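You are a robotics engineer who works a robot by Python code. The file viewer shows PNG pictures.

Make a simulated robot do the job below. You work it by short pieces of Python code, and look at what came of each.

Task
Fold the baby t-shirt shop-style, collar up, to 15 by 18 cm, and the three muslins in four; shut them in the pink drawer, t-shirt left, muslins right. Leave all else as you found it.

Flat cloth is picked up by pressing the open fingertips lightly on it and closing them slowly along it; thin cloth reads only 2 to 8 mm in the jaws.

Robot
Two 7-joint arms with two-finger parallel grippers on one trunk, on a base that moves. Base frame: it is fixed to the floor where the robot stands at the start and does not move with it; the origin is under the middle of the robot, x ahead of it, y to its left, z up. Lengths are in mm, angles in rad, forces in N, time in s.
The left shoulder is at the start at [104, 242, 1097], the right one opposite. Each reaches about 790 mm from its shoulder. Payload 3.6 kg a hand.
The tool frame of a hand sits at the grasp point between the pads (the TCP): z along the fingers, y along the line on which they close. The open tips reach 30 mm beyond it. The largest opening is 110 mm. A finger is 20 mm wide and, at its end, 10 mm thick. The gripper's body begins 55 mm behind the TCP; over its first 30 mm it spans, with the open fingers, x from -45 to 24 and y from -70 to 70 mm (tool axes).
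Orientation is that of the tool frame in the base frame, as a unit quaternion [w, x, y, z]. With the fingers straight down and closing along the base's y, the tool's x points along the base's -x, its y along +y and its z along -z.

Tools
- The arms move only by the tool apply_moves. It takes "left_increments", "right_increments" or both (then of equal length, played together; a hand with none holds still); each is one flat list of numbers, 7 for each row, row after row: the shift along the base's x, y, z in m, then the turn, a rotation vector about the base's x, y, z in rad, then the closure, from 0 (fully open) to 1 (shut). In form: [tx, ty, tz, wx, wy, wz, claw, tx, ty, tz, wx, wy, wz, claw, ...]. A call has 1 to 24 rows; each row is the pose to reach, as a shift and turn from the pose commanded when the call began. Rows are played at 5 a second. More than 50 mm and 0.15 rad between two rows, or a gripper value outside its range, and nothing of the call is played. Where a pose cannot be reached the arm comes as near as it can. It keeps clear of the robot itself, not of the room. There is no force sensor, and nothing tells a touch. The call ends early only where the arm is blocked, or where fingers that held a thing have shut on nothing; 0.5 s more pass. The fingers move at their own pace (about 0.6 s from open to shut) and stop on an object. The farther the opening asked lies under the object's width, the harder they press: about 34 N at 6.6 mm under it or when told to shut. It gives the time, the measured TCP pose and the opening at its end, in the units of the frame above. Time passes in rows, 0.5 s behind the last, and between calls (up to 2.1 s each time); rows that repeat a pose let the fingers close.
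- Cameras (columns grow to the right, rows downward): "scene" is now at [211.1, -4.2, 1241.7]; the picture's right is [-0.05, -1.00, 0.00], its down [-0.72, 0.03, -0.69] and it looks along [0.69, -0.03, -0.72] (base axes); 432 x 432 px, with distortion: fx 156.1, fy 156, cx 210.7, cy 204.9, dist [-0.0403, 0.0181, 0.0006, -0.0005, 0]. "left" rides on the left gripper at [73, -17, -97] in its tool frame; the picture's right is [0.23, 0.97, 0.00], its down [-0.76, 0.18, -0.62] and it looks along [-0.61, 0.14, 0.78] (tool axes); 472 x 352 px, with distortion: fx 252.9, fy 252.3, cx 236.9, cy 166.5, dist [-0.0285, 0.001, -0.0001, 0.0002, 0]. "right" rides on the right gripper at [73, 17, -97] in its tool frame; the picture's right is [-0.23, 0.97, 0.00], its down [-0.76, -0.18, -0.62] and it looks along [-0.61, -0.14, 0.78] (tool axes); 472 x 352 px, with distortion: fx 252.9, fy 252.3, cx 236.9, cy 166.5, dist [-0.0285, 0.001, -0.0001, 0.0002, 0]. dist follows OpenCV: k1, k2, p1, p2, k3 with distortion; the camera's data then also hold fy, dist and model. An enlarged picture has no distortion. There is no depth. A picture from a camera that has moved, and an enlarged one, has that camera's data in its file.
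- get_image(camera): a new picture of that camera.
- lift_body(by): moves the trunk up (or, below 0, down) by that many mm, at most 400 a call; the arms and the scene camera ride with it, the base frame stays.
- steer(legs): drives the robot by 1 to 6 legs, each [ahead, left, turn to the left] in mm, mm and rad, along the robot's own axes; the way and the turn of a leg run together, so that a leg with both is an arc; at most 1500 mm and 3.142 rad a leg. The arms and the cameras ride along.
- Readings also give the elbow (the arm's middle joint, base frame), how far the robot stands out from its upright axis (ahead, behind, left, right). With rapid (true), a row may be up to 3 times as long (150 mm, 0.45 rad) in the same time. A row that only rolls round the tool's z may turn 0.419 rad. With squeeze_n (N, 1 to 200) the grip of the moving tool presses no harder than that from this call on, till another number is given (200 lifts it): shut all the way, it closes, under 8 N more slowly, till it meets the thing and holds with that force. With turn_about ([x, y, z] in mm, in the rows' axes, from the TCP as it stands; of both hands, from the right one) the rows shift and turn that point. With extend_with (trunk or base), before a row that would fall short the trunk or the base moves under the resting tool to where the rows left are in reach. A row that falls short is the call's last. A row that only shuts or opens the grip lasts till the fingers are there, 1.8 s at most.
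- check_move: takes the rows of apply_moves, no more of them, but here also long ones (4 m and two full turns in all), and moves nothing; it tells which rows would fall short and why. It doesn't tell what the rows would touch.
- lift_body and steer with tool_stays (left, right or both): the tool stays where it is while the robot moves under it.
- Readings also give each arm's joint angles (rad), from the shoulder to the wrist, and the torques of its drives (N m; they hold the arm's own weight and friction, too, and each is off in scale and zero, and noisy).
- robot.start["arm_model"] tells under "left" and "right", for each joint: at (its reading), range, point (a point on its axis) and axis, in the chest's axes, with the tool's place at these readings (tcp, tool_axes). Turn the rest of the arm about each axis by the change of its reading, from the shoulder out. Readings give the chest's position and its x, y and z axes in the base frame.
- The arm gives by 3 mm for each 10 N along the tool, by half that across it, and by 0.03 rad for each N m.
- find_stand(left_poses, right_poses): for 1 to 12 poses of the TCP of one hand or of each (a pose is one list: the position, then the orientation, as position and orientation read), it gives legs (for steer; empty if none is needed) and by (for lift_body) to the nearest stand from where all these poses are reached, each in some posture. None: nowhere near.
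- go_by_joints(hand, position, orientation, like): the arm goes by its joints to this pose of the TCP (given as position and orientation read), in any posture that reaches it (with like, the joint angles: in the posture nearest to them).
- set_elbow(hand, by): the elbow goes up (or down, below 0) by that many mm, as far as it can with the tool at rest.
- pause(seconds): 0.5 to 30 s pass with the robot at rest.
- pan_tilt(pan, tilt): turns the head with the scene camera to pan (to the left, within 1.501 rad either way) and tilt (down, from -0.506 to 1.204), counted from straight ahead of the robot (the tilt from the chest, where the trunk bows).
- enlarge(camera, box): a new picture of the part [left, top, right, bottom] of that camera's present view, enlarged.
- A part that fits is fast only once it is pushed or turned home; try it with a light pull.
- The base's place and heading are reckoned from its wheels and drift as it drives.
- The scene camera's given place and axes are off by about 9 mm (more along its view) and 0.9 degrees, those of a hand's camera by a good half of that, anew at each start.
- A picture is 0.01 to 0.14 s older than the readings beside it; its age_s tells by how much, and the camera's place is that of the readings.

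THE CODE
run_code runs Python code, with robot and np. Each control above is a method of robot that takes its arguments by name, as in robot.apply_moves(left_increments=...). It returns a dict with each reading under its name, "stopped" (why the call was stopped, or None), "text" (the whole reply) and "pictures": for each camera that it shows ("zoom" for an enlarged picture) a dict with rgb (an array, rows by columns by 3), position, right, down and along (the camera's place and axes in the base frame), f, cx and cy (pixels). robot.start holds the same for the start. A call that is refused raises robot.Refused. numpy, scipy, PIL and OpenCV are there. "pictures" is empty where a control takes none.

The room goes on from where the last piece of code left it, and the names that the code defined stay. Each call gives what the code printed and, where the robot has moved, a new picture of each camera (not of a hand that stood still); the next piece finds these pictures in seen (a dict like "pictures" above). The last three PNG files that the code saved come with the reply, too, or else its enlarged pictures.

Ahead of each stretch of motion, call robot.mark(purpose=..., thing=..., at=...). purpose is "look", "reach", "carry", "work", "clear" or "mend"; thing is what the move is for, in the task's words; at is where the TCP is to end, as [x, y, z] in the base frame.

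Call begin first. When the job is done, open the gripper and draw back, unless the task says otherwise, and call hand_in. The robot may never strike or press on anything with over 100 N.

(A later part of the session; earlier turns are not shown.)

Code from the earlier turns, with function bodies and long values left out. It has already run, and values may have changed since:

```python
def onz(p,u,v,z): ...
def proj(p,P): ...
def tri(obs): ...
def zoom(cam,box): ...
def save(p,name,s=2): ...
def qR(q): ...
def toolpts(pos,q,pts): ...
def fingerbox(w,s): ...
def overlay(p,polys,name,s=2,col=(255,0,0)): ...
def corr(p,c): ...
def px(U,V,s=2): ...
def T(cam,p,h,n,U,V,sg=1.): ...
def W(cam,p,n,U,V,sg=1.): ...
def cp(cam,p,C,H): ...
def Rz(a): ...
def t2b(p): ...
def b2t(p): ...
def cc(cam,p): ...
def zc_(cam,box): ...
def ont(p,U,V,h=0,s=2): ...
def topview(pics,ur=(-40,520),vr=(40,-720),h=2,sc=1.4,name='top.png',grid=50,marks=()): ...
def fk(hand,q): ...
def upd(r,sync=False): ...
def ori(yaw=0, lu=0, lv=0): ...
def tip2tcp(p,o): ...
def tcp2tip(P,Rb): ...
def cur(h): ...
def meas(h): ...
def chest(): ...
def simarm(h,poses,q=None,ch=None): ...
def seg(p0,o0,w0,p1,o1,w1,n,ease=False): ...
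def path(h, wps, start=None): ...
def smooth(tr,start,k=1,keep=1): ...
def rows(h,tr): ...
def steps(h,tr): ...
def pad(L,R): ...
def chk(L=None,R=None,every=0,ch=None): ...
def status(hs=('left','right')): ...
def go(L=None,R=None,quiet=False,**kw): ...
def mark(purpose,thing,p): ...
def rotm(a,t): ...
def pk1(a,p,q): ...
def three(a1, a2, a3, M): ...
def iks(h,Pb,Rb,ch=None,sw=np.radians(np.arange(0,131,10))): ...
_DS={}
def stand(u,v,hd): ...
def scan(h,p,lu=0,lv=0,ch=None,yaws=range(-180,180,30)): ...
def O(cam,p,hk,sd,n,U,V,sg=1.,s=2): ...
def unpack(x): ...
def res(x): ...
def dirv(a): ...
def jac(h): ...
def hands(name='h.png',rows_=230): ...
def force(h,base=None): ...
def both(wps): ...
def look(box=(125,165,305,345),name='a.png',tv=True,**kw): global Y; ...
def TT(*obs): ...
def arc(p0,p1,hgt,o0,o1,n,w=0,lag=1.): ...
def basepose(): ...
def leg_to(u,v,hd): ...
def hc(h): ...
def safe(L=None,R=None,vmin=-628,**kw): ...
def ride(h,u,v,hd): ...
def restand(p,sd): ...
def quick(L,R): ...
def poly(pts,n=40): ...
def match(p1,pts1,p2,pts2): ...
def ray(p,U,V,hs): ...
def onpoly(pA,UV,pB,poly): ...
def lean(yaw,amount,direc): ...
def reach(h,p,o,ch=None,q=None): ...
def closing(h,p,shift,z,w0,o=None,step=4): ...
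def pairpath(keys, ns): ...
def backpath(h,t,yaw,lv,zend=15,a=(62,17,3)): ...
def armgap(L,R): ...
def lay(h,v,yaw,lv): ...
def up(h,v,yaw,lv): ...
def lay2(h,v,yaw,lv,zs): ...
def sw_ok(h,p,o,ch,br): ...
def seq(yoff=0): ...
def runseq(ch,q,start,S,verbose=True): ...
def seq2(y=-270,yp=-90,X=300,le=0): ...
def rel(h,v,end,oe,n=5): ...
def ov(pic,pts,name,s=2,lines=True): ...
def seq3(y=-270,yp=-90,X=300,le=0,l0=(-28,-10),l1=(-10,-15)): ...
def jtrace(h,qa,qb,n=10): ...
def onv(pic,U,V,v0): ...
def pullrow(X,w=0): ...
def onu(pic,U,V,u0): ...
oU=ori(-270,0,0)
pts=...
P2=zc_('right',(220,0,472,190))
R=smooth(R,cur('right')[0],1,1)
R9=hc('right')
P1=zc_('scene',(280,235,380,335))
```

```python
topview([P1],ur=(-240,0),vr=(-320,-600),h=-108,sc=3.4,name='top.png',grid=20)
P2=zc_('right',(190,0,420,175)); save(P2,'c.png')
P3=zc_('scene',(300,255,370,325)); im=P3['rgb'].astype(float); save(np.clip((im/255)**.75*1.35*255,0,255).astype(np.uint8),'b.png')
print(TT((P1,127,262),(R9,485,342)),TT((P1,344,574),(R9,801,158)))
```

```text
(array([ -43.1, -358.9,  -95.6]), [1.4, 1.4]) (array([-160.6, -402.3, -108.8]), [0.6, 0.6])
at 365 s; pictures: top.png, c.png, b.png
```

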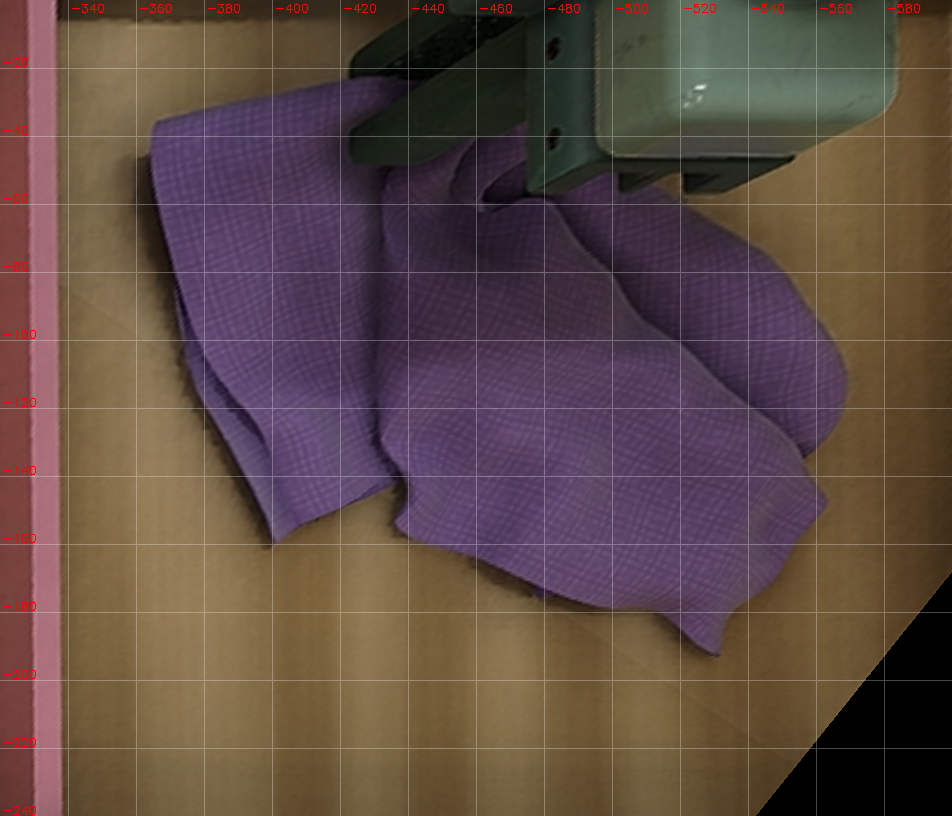

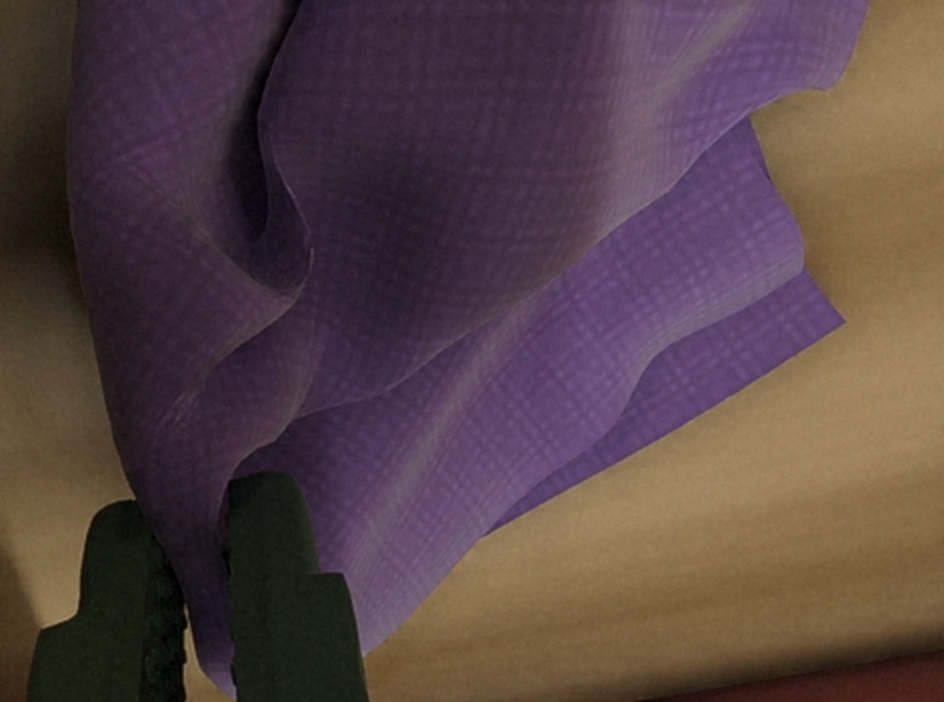

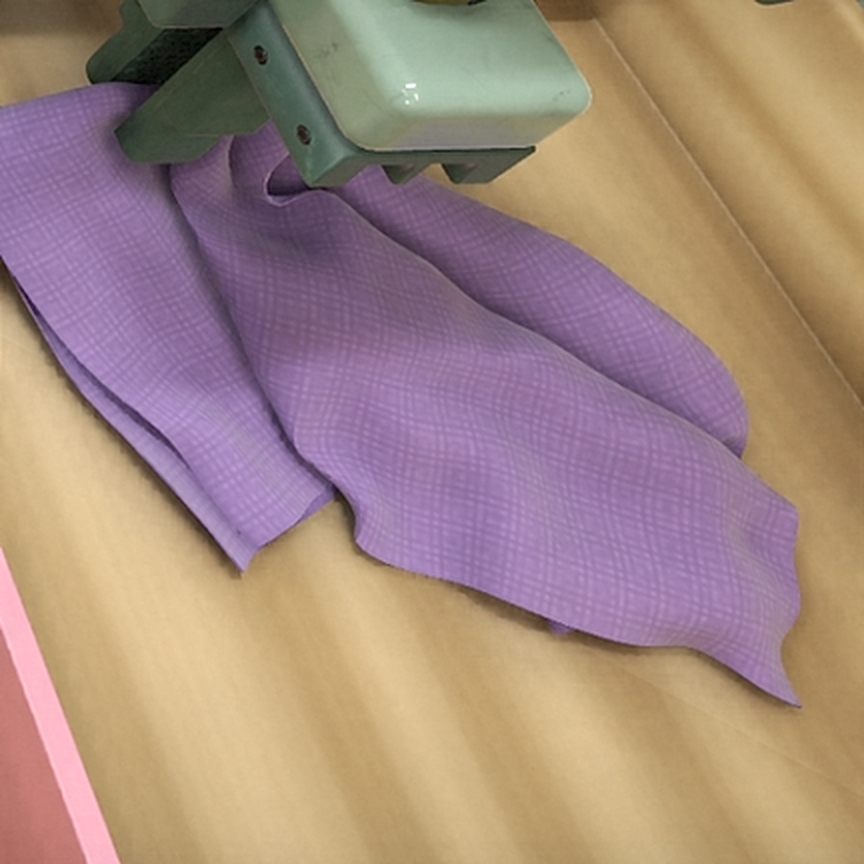

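```python
R=path('right',[((-62,-410,10),oU,0,2),((-62,-385,110),oU,0,3),((-58,-300,150),oU,0,3),((-55,-160,148),oU,0,4),((-30,-92,135),oU,0,2),((60,-85,85),oU,0,4),((140,-85,48),oU,0,4),((186,-85,30),ori(-270,-4,0),0,3)])
R=smooth(R,cur('right')[0],1,1)
print(quick(None,R),steps('right',R))
mark('mend','purple muslin',R[-1][0]); safe(R=R)
R9=hc('right'); save(R9,'c.png'); P1=zc_('scene',(190,180,270,260)); save(P1,'a.png')
```

```text
('every row is in reach', (np.float64(-581.0), array([ 1.7 ,  0.04, -1.64,  0.78, -2.14,  1.67,  1.83]))) (np.float64(40.36087214122114), 0.02327105669325774)
t 370.9
right tip [186.5 -84.2  29.7] d [ 0.5  0.8 -0.3] rot 0.005 w 9.6 elb [ -57. -261.  288.] q [ 1.7   0.05 -1.64  0.79 -2.14  1.66  1.84] tq [19.4  0.3  2.6  0.5 -0.2 -0.1  0.2]
at 371 s; pictures: scene, right, c.png, a.png
```

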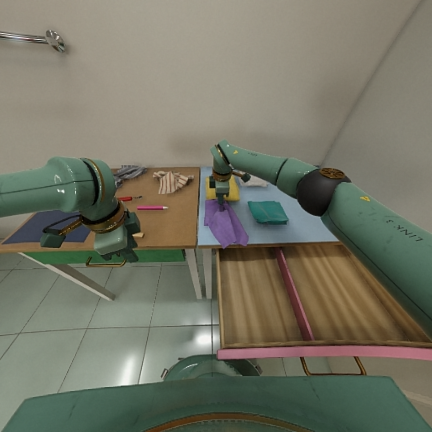

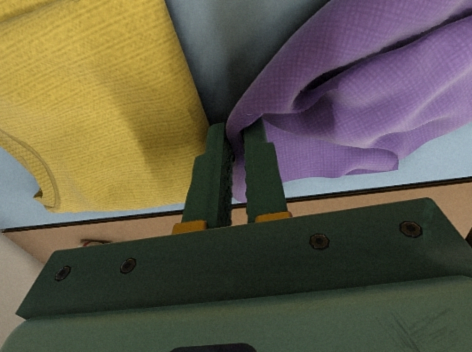

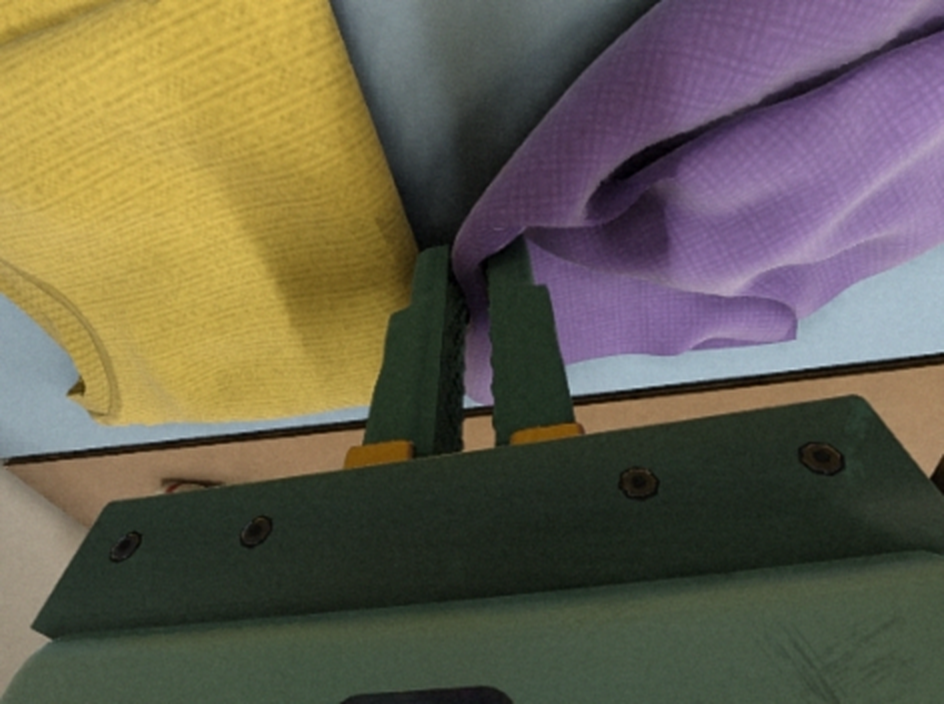

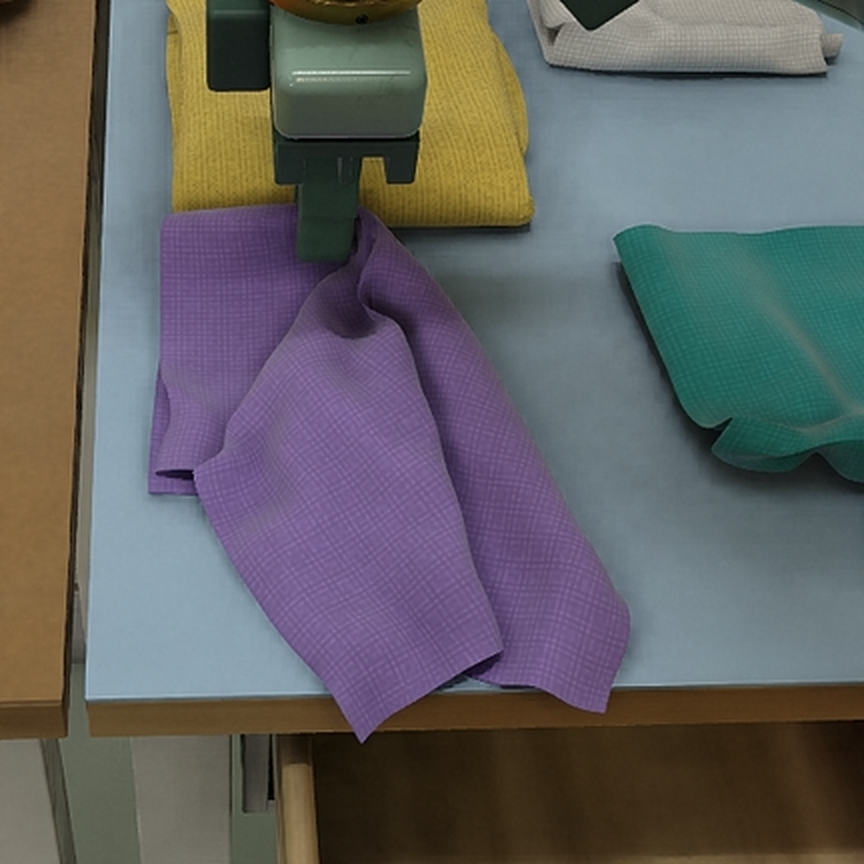

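```python
def bright(p,name,g=.75,k=1.3): save(np.clip((p['rgb'].astype(float)/255)**g*k*255,0,255).astype(np.uint8),name)
T1=zc_('scene',(242,188,294,240)); bright(T1,'a.png',.8,1.25)
G1=zc_('scene',(232,158,272,198)); bright(G1,'b.png',1.1,1.3)
L1=hc('left'); save(L1,'c.png')
```

```text
at 371 s; pictures: a.png, b.png, c.png
```

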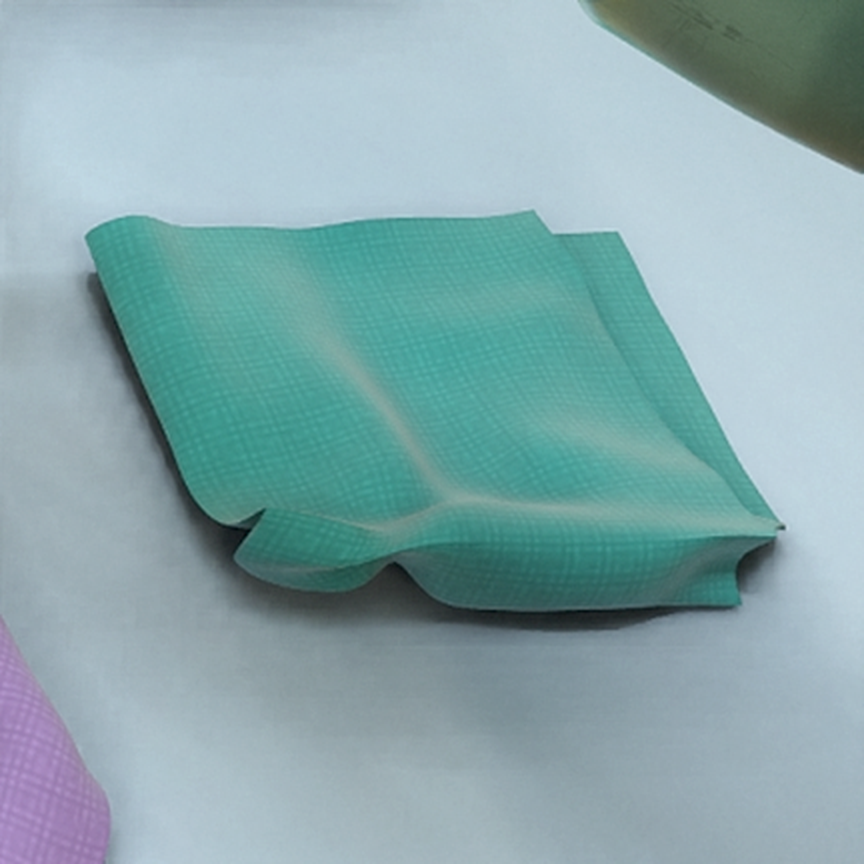

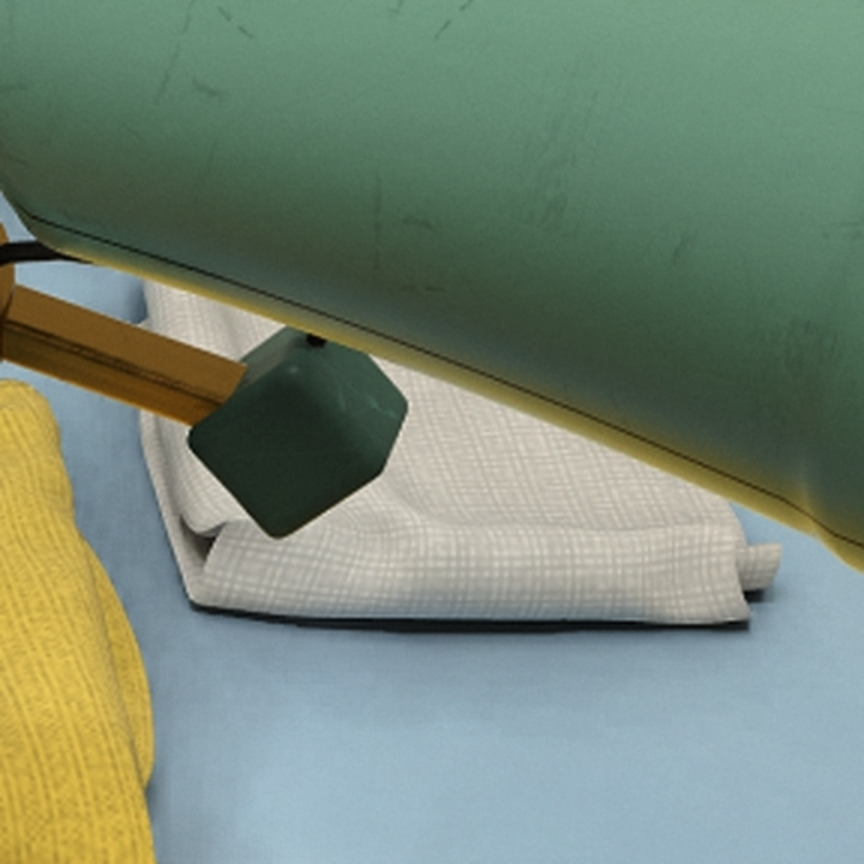

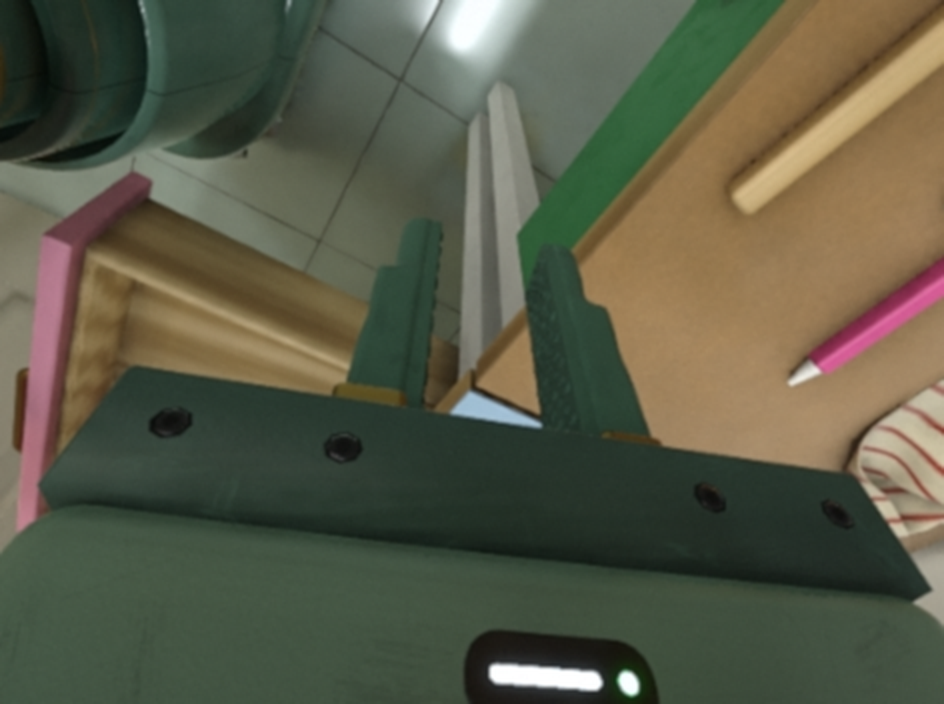

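```python
o12=ori(-270,-12,0)
R=path('right',[((222,-85,37),o12,0,3),(None,None,28,1)])
mark('mend','purple muslin',R[-1][0]); safe(R=R)
R=path('right',[((224,-85,68),o12,30,2),((195,-115,85),ori(-245,-6,0),36,3),((145,-170,62),ori(-180,0,0),50,8)])
R=smooth(R,cur('right')[0],1,1)
print(quick(None,R),steps('right',R))
mark('reach','teal muslin',(140,-222,2)); safe(R=R)
R9=hc('right'); save(R9,'c.png'); P1=zc_('scene',(190,170,300,280)); save(P1,'a.png')
```

```text
t 371.9
right tip [222.9 -83.8  36.5] d [ 0.9  1.2 -0.5] rot 0.002 w 28.5 elb [ -58. -250.  288.] q [ 1.7   0.02 -1.63  0.72 -2.19  1.54  1.87] tq [19.7  0.6  2.2  0.5 -0.3 -0.2  0.2]
('every row is in reach', (np.float64(-362.0), array([ 1.86,  0.38, -1.8 ,  1.22, -1.96,  1.67,  0.34]))) (np.float64(15.532224567009067), 0.14950939911208855)
t 375.3
right tip [ 145.5 -169.1   61.4] d [ 0.5  0.9 -0.6] rot 0.003 w 50.3 elb [ -65. -362.  331.] q [ 1.86  0.37 -1.8   1.22 -1.96  1.66  0.34] tq [19.1  0.4  4.1 -1.5  0.   0.   0.1]
at 375 s; pictures: scene, right, c.png, a.png
```

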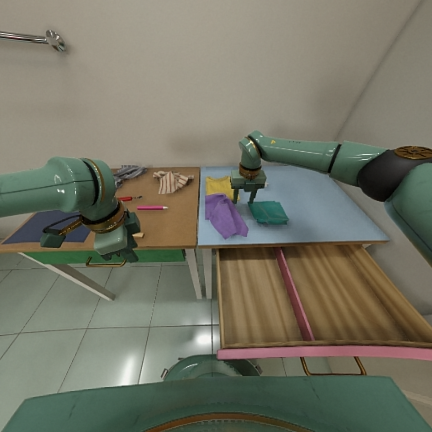

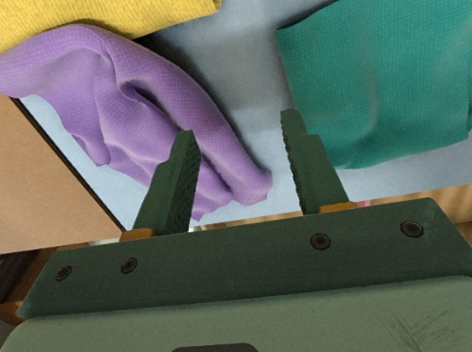

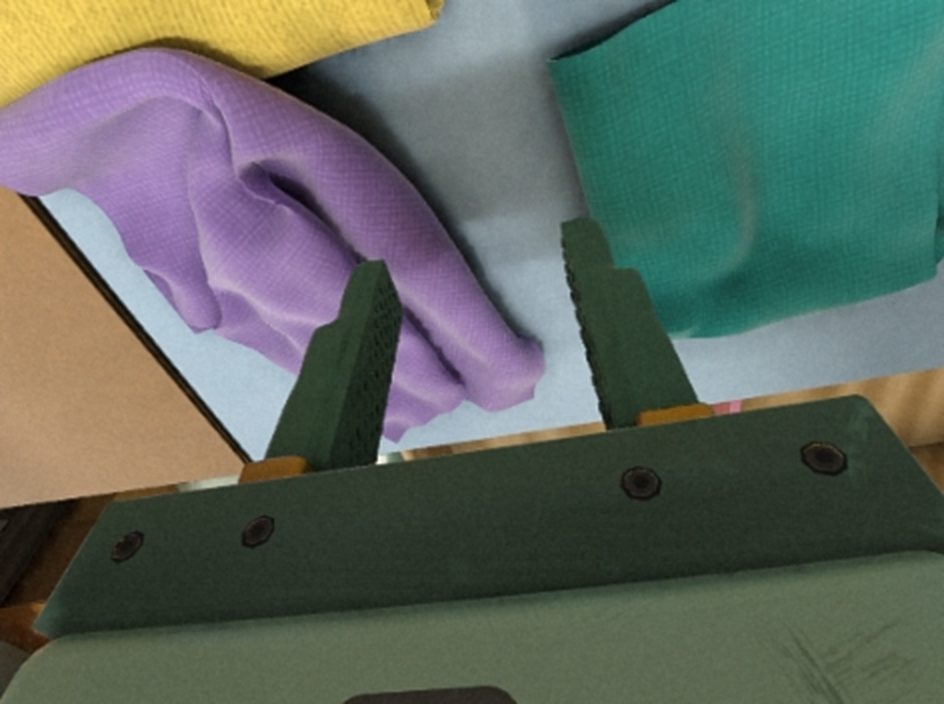

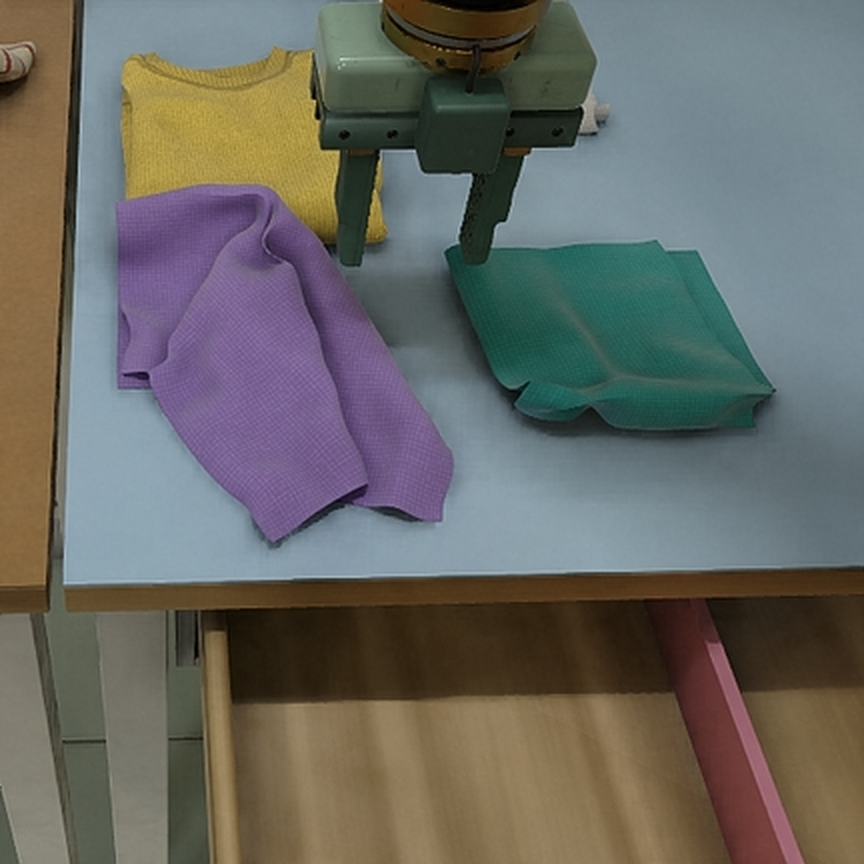

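```python
P2=zc_('right',(250,0,370,90)); bright(P2,'c.png',.6,1.2)
T1=zc_('scene',(242,195,277,230)); bright(T1,'a.png',.55,1.25)
print(TT((P1,445,250),(R9,551,62)))
print([ont(R9,U,V,12) for U,V in [(551,62),(575,160),(592,220),(675,337)]],[ont(P1,U,V,12) for U,V in [(445,250),(470,320),(500,385),(517,410)]])
print([ont(P1,U,V,3) for U,V in [(660,241),(697,252),(775,390),(755,427)]])
print('purple right bound',[ont(R9,U,V,8) for U,V in [(400,175),(450,240),(490,305),(540,345)]])
```

```text
(array([ 188.1, -202.4,   18.4]), [1.7, 1.7])
[array([ 186.3, -204.7,   12. ]), array([ 153.3, -208.6,   12. ]), array([ 128.7, -212.4,   12. ]), array([  62.1, -244.2,   12. ])] [array([ 194.8, -202.9,   12. ]), array([ 142.4, -206.5,   12. ]), array([  98.6, -212.8,   12. ]), array([  82.8, -217.8,   12. ])]
[array([ 208.7, -329.7,    3. ]), array([ 199.4, -347.8,    3. ]), array([  99.8, -354.6,    3. ]), array([  76.9, -336.1,    3. ])]
purple right bound [array([ 160.6, -145.9,    8. ]), array([ 130.5, -156.9,    8. ]), array([  95.6, -165.8,    8. ]), array([  67.8, -183.8,    8. ])]
at 375 s; pictures: c.png, a.png
```

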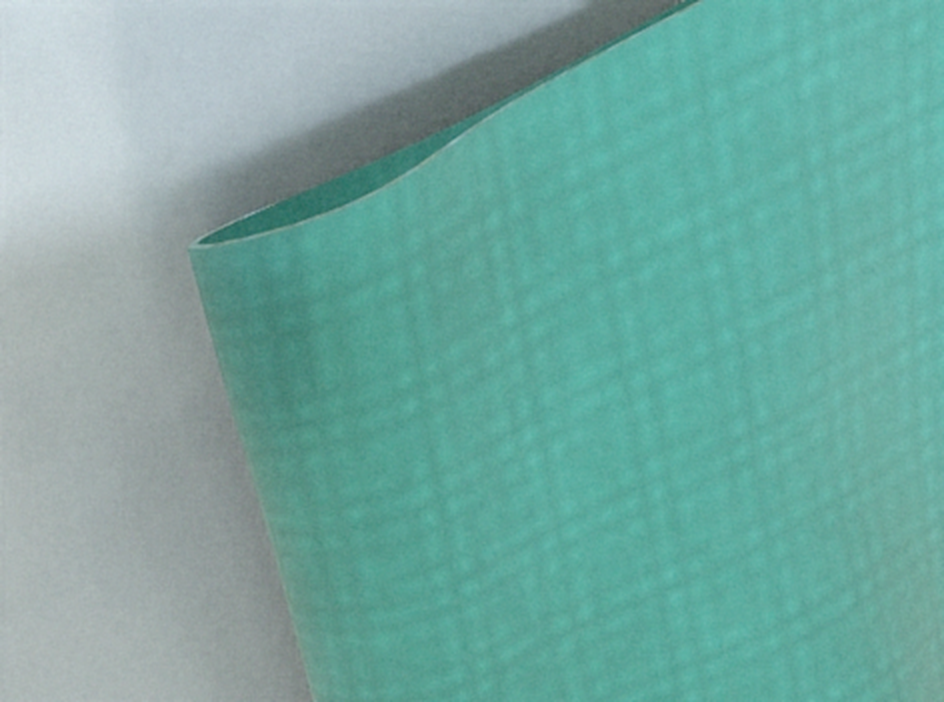

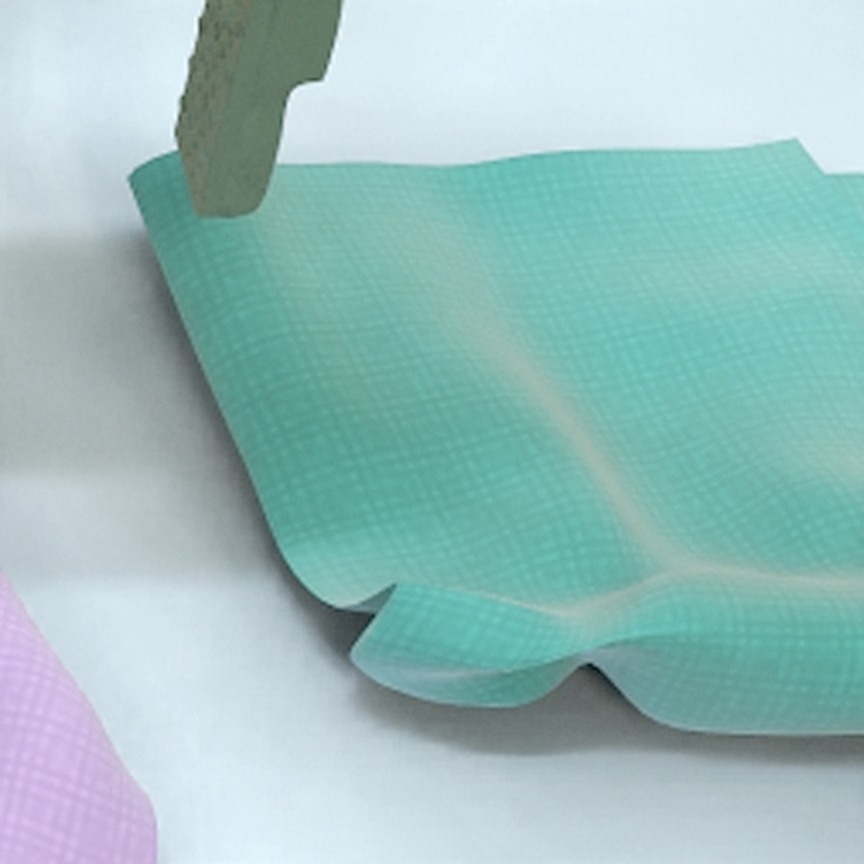

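```python
oT=ori(-180,0,3); pT=np.array([138.,-227,1.5])
R=path('right',[((140,-215,45),oT,58,2),((138,-227,20),oT,62,2),(pT,oT,62,2)])+closing('right',pT,(0,-24,0),1.5,62,oT,step=5)
mark('reach','teal muslin',R[-1][0]); safe(R=R)
P1=zc_('scene',(235,180,305,250)); bright(P1,'a.png',.8,1.2)
R=path('right',[((138,-254,22),oT,0,2),((138,-262,55),ori(-180,0,0),0,2)])
mark('carry','teal muslin',(-62,-350,-75)); safe(R=R)
R9=hc('right'); bright(R9,'c.png',.8,1.2); P1=zc_('scene',(235,170,305,240)); bright(P1,'b.png',.7,1.2)
```

```text
t 379.4
right tip [ 138.9 -248.5    5.9] d [0.9 2.5 4.4] rot 0.003 w 8.5 elb [ -82. -407.  307.] q [ 1.78  0.52 -1.86  1.28 -2.    1.57  0.31] tq [13.   1.5  1.  -0.8 -0.5  0.2  0.2]
t 380.7
right tip [ 138.5 -261.3   54.9] d [ 0.5  0.7 -0.1] rot 0.005 w 3.0 elb [ -92. -428.  332.] q [ 1.87  0.6  -1.83  1.33 -1.96  1.63  0.24] tq [18.2 -0.2  3.9 -1.2 -0.1  0.   0.1]
at 381 s; pictures: scene, right, a.png, c.png, b.png
```

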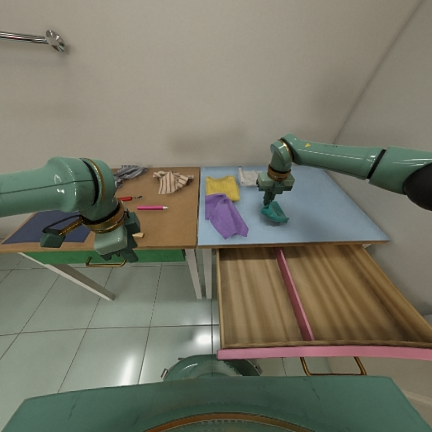

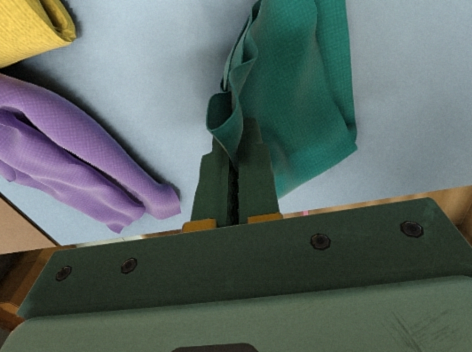

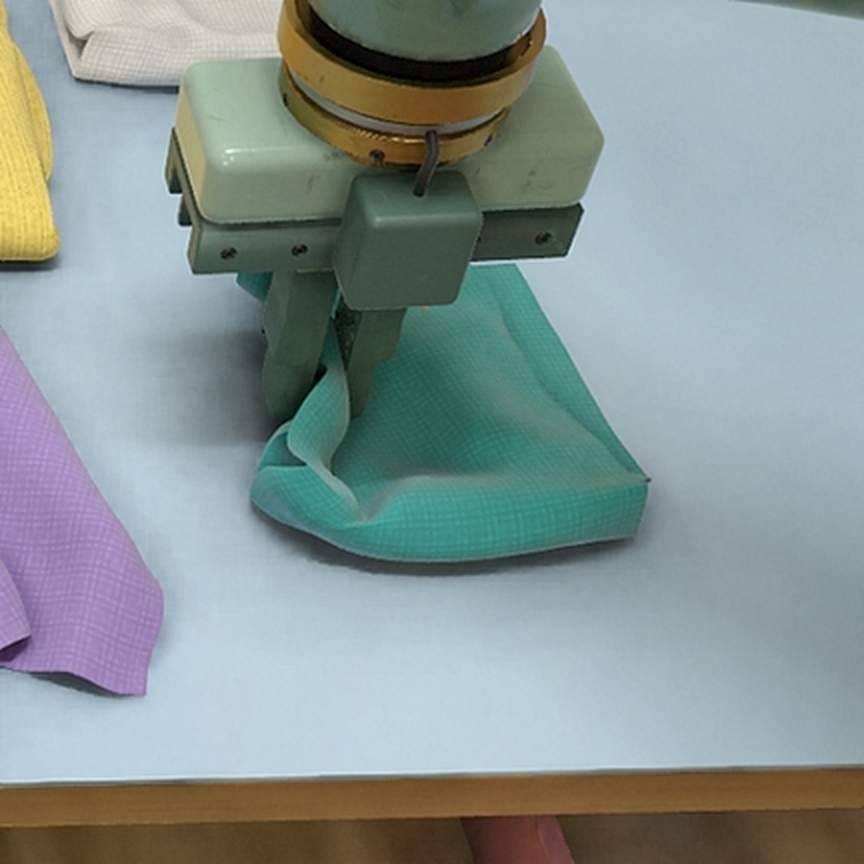

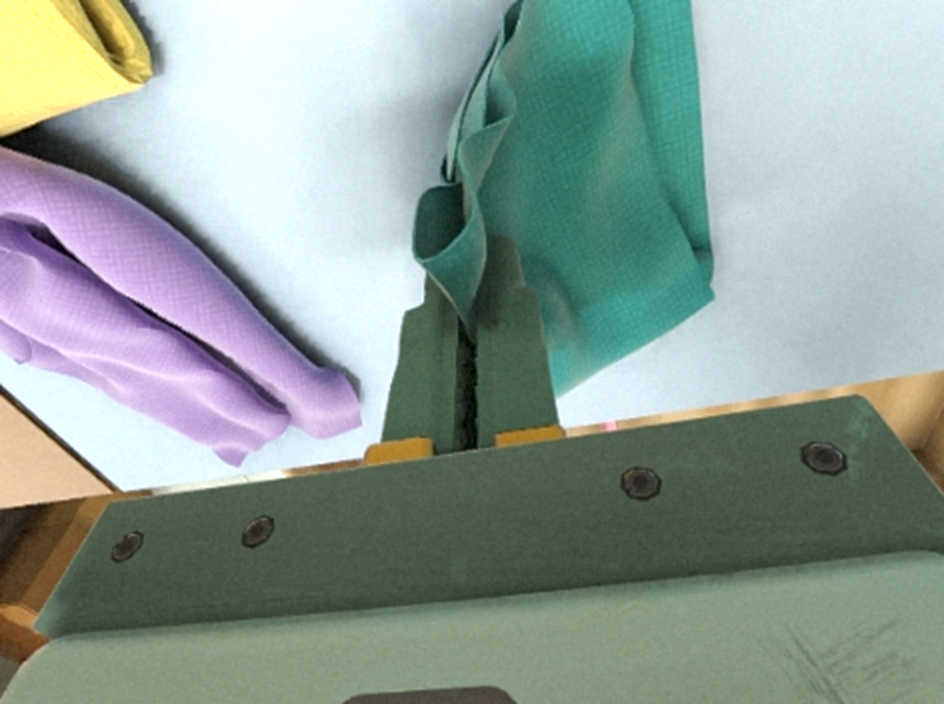

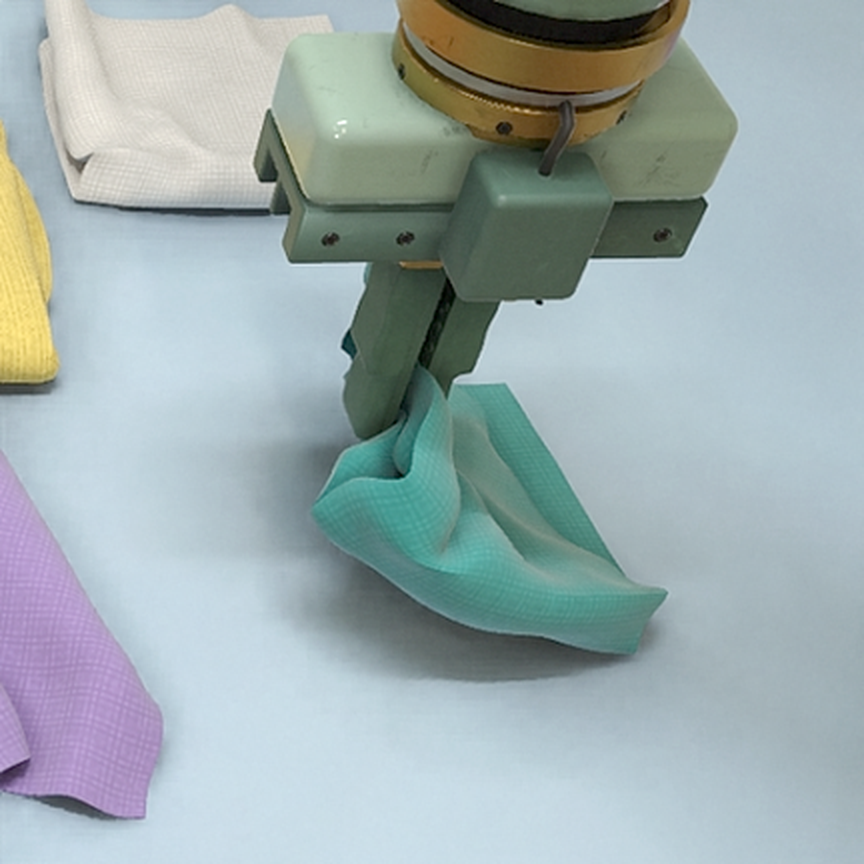

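```python
P2=zc_('right',(180,0,330,112)); bright(P2,'c.png',.6,1.2)
P3=zc_('scene',(256,190,292,226)); bright(P3,'a.png',.6,1.2)
print(TT((P1,352,345),(R9,413,250)))
```

```text
(array([ 157.9, -251.4,   69.1]), [0.1, 0.1])
at 381 s; pictures: c.png, a.png
```

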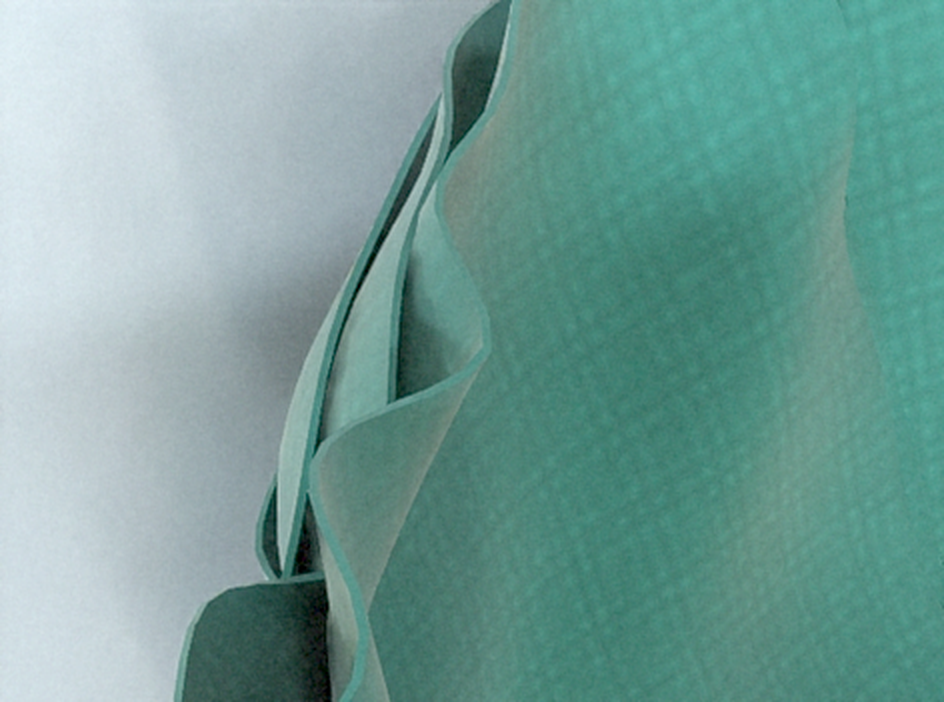

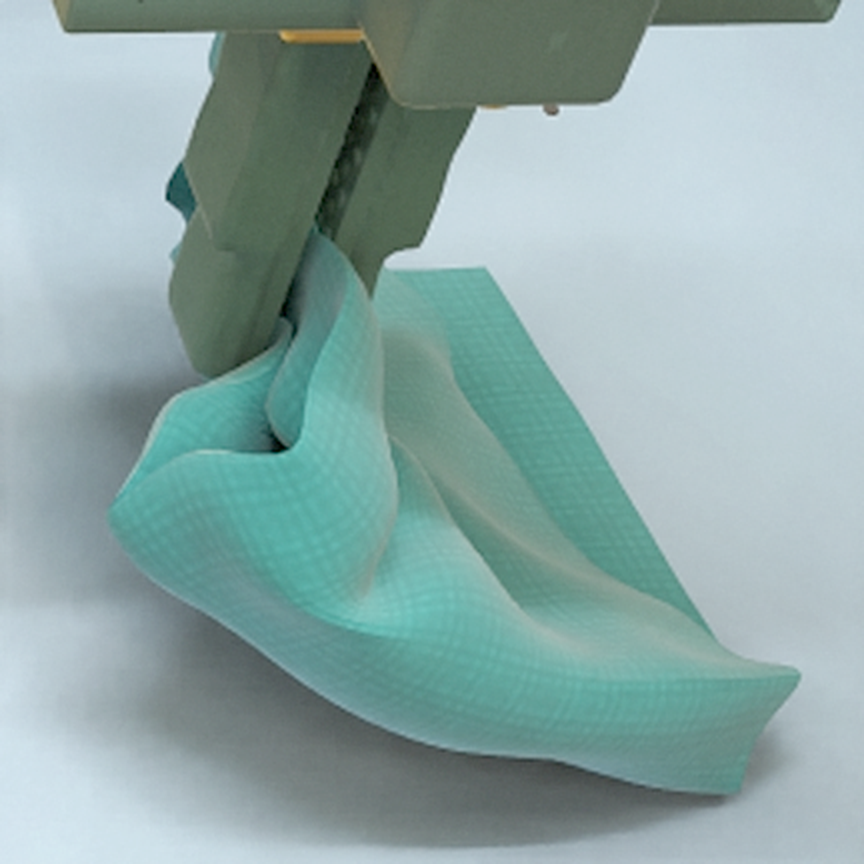

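```python
o18=ori(-180,0,0)
R=path('right',[((134,-285,100),o18,0,3),((115,-330,132),o18,0,3),((85,-385,138),o18,0,3)])
R=smooth(R,cur('right')[0],1,1)
mark('carry','teal muslin',(-188,-365,-88)); safe(R=R)
R9=hc('right'); bright(R9,'c.png',.8,1.2); P1=zc_('scene',(280,160,360,240)); bright(P1,'b.png',.7,1.2)
```

```text
t 383.0
right tip [  85.4 -383.9  137.2] d [ 0.4  1.1 -0.8] rot 0.006 w 3.0 elb [-172. -518.  373.] q [ 2.11  0.97 -1.89  1.57 -1.97  1.81  0.01] tq [14.8 -2.1  4.2 -1.6 -0.1  0.   0.1]
at 384 s; pictures: scene, right, c.png, b.png
```

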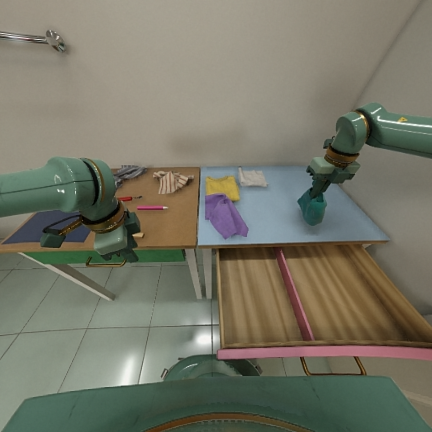

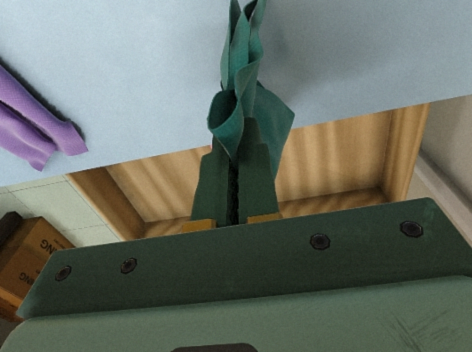

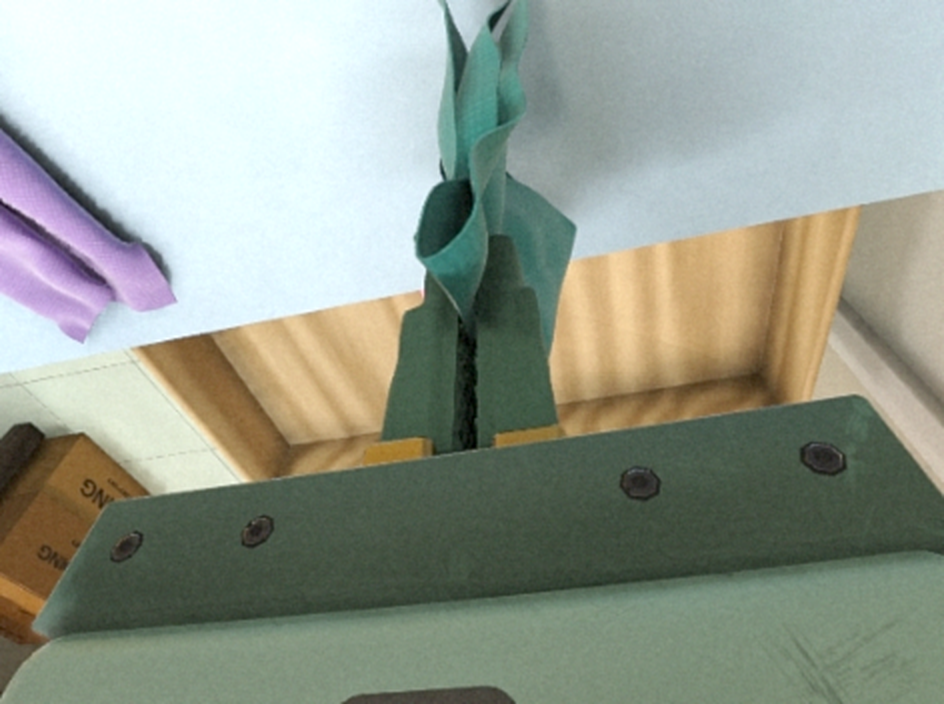

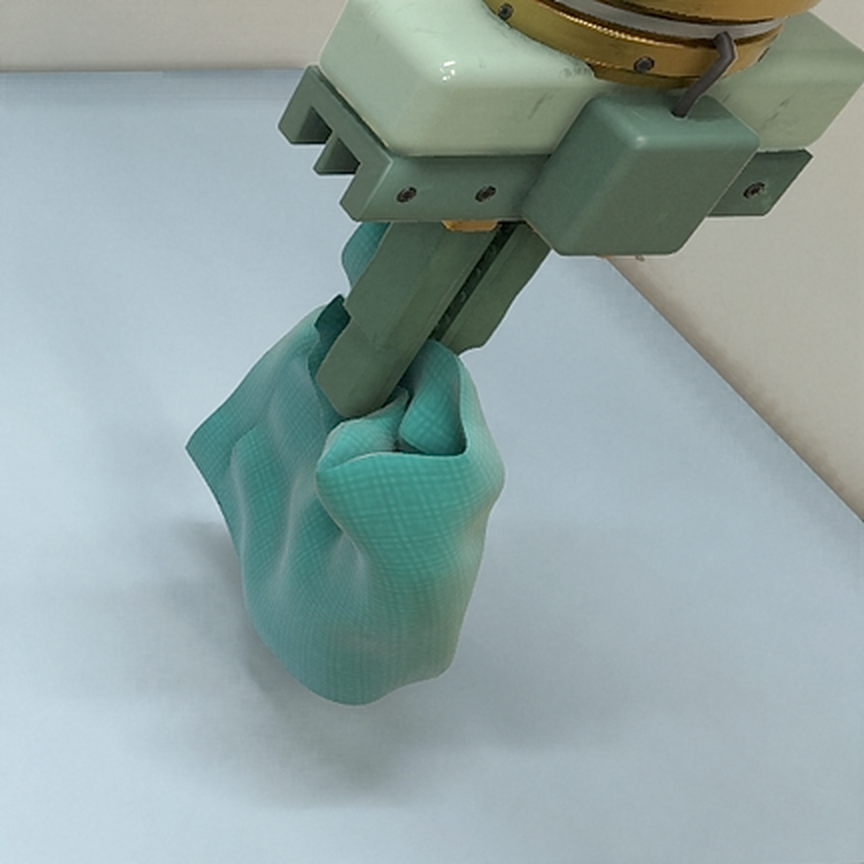

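```python
R=path('right',[((-30,-480,135),o18,0,4),((-130,-555,95),o18,0,4),((-180,-577,45),o18,0,2),((-185,-577,18),o18,0,1)])
R=smooth(R,cur('right')[0],1,1)
pts=[(-185,-556,2),(-185,-524,-12),(-185,-490,-24),(-186,-458,-37),(-186,-430,-52),(-187,-405,-67),(-187,-384,-79),(-187,-368,-86)]
R+=[(np.array(p,float),ori(-180,0,-4*min(1,i/3)),0.) for i,p in enumerate(pts)]
print(quick(None,R),steps('right',R))
safe(R=R)
R9=hc('right'); bright(R9,'c.png',.8,1.2); P1=zc_('scene',(285,260,405,365)); bright(P1,'b.png',.7,1.2)
```

```text
('every row is in reach', (np.float64(-592.0), array([ 1.92,  1.44, -2.55,  2.37, -2.52,  1.1 ,  0.83]))) (np.float64(37.29862598005462), 0.02327105669325773)
t 389.0
right tip [-187.3 -367.   -86.9] d [-0.3  1.  -0.9] rot 0.004 w 3.0 elb [-314. -586.  294.] q [ 1.6   1.48 -2.2   2.37 -2.53  1.16  0.78] tq [5.2 1.7 2.2 4.3 0.  0.  0.2]
at 389 s; pictures: scene, right, c.png, b.png
```

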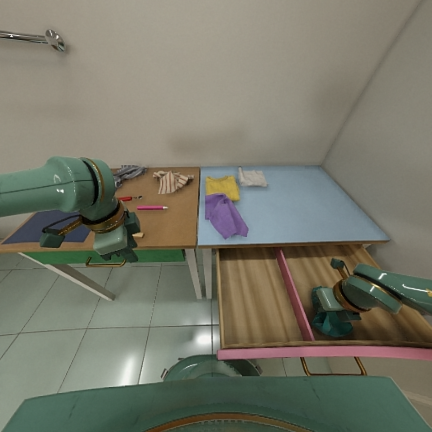

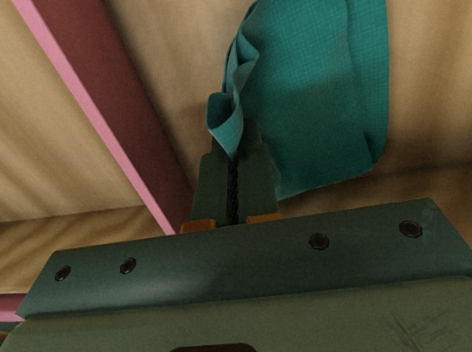

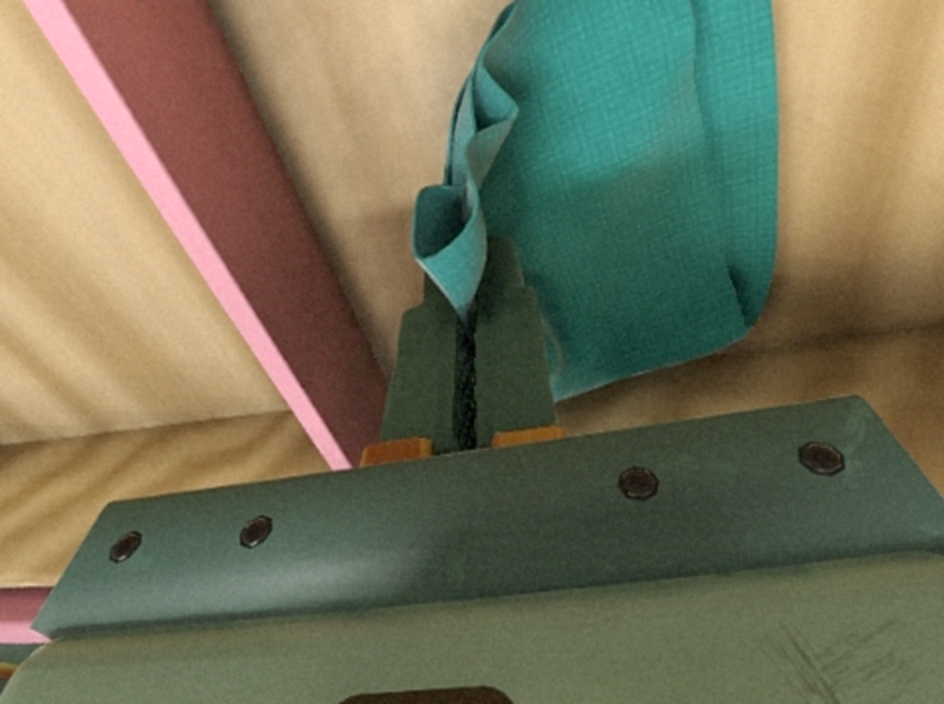

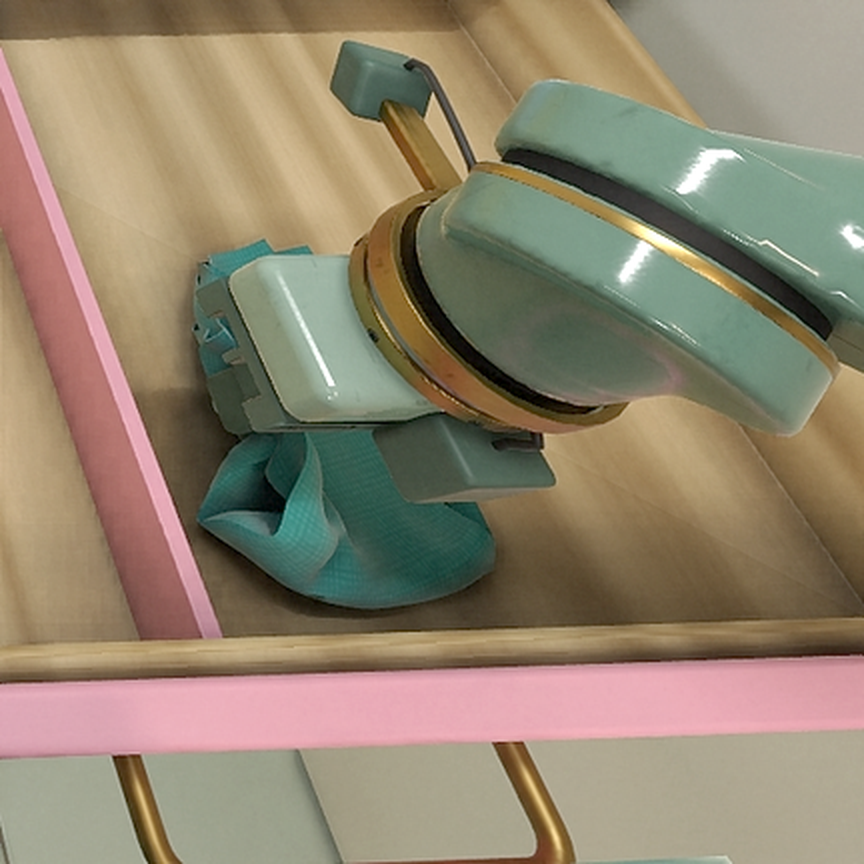

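```python
o=ori(-180,0,-4)
R=path('right',[((-187,-364,-90),o,0,1),((-187,-359,-90),o,40,2),((-178,-356,-62),ori(-180,2,-8),44,2),((-150,-368,-25),ori(-180,3,-10),46,2),((-95,-378,25),ori(-180,0,-6),50,3)])
print(quick(None,R),steps('right',R))
mark('clear','teal muslin',R[-1][0]); safe(R=R)
R9=hc('right'); bright(R9,'c.png',.8,1.2); P1=zc_('scene',(290,275,380,365)); bright(P1,'b.png',.7,1.2)
topview([P1],ur=(-280,-80),vr=(-290,-520),h=-105,sc=3.4,name='top.png',grid=20)
```

```text
('every row is in reach', (np.float64(-590.0), array([ 1.9 ,  1.47, -1.96,  2.26, -2.12,  1.5 ,  0.37]))) (np.float64(24.63060416974961), 0.0390251637306793)
t 391.6
right tip [ -94.5 -377.3   25.3] d [0.5 0.7 0.3] rot 0.005 w 50.3 elb [-306. -586.  314.] q [ 1.84  1.48 -1.9   2.26 -2.13  1.51  0.37] tq [ 7.3  0.6  3.7  1.6 -0.  -0.1  0.1]
at 392 s; pictures: scene, right, c.png, b.png, top.png
```

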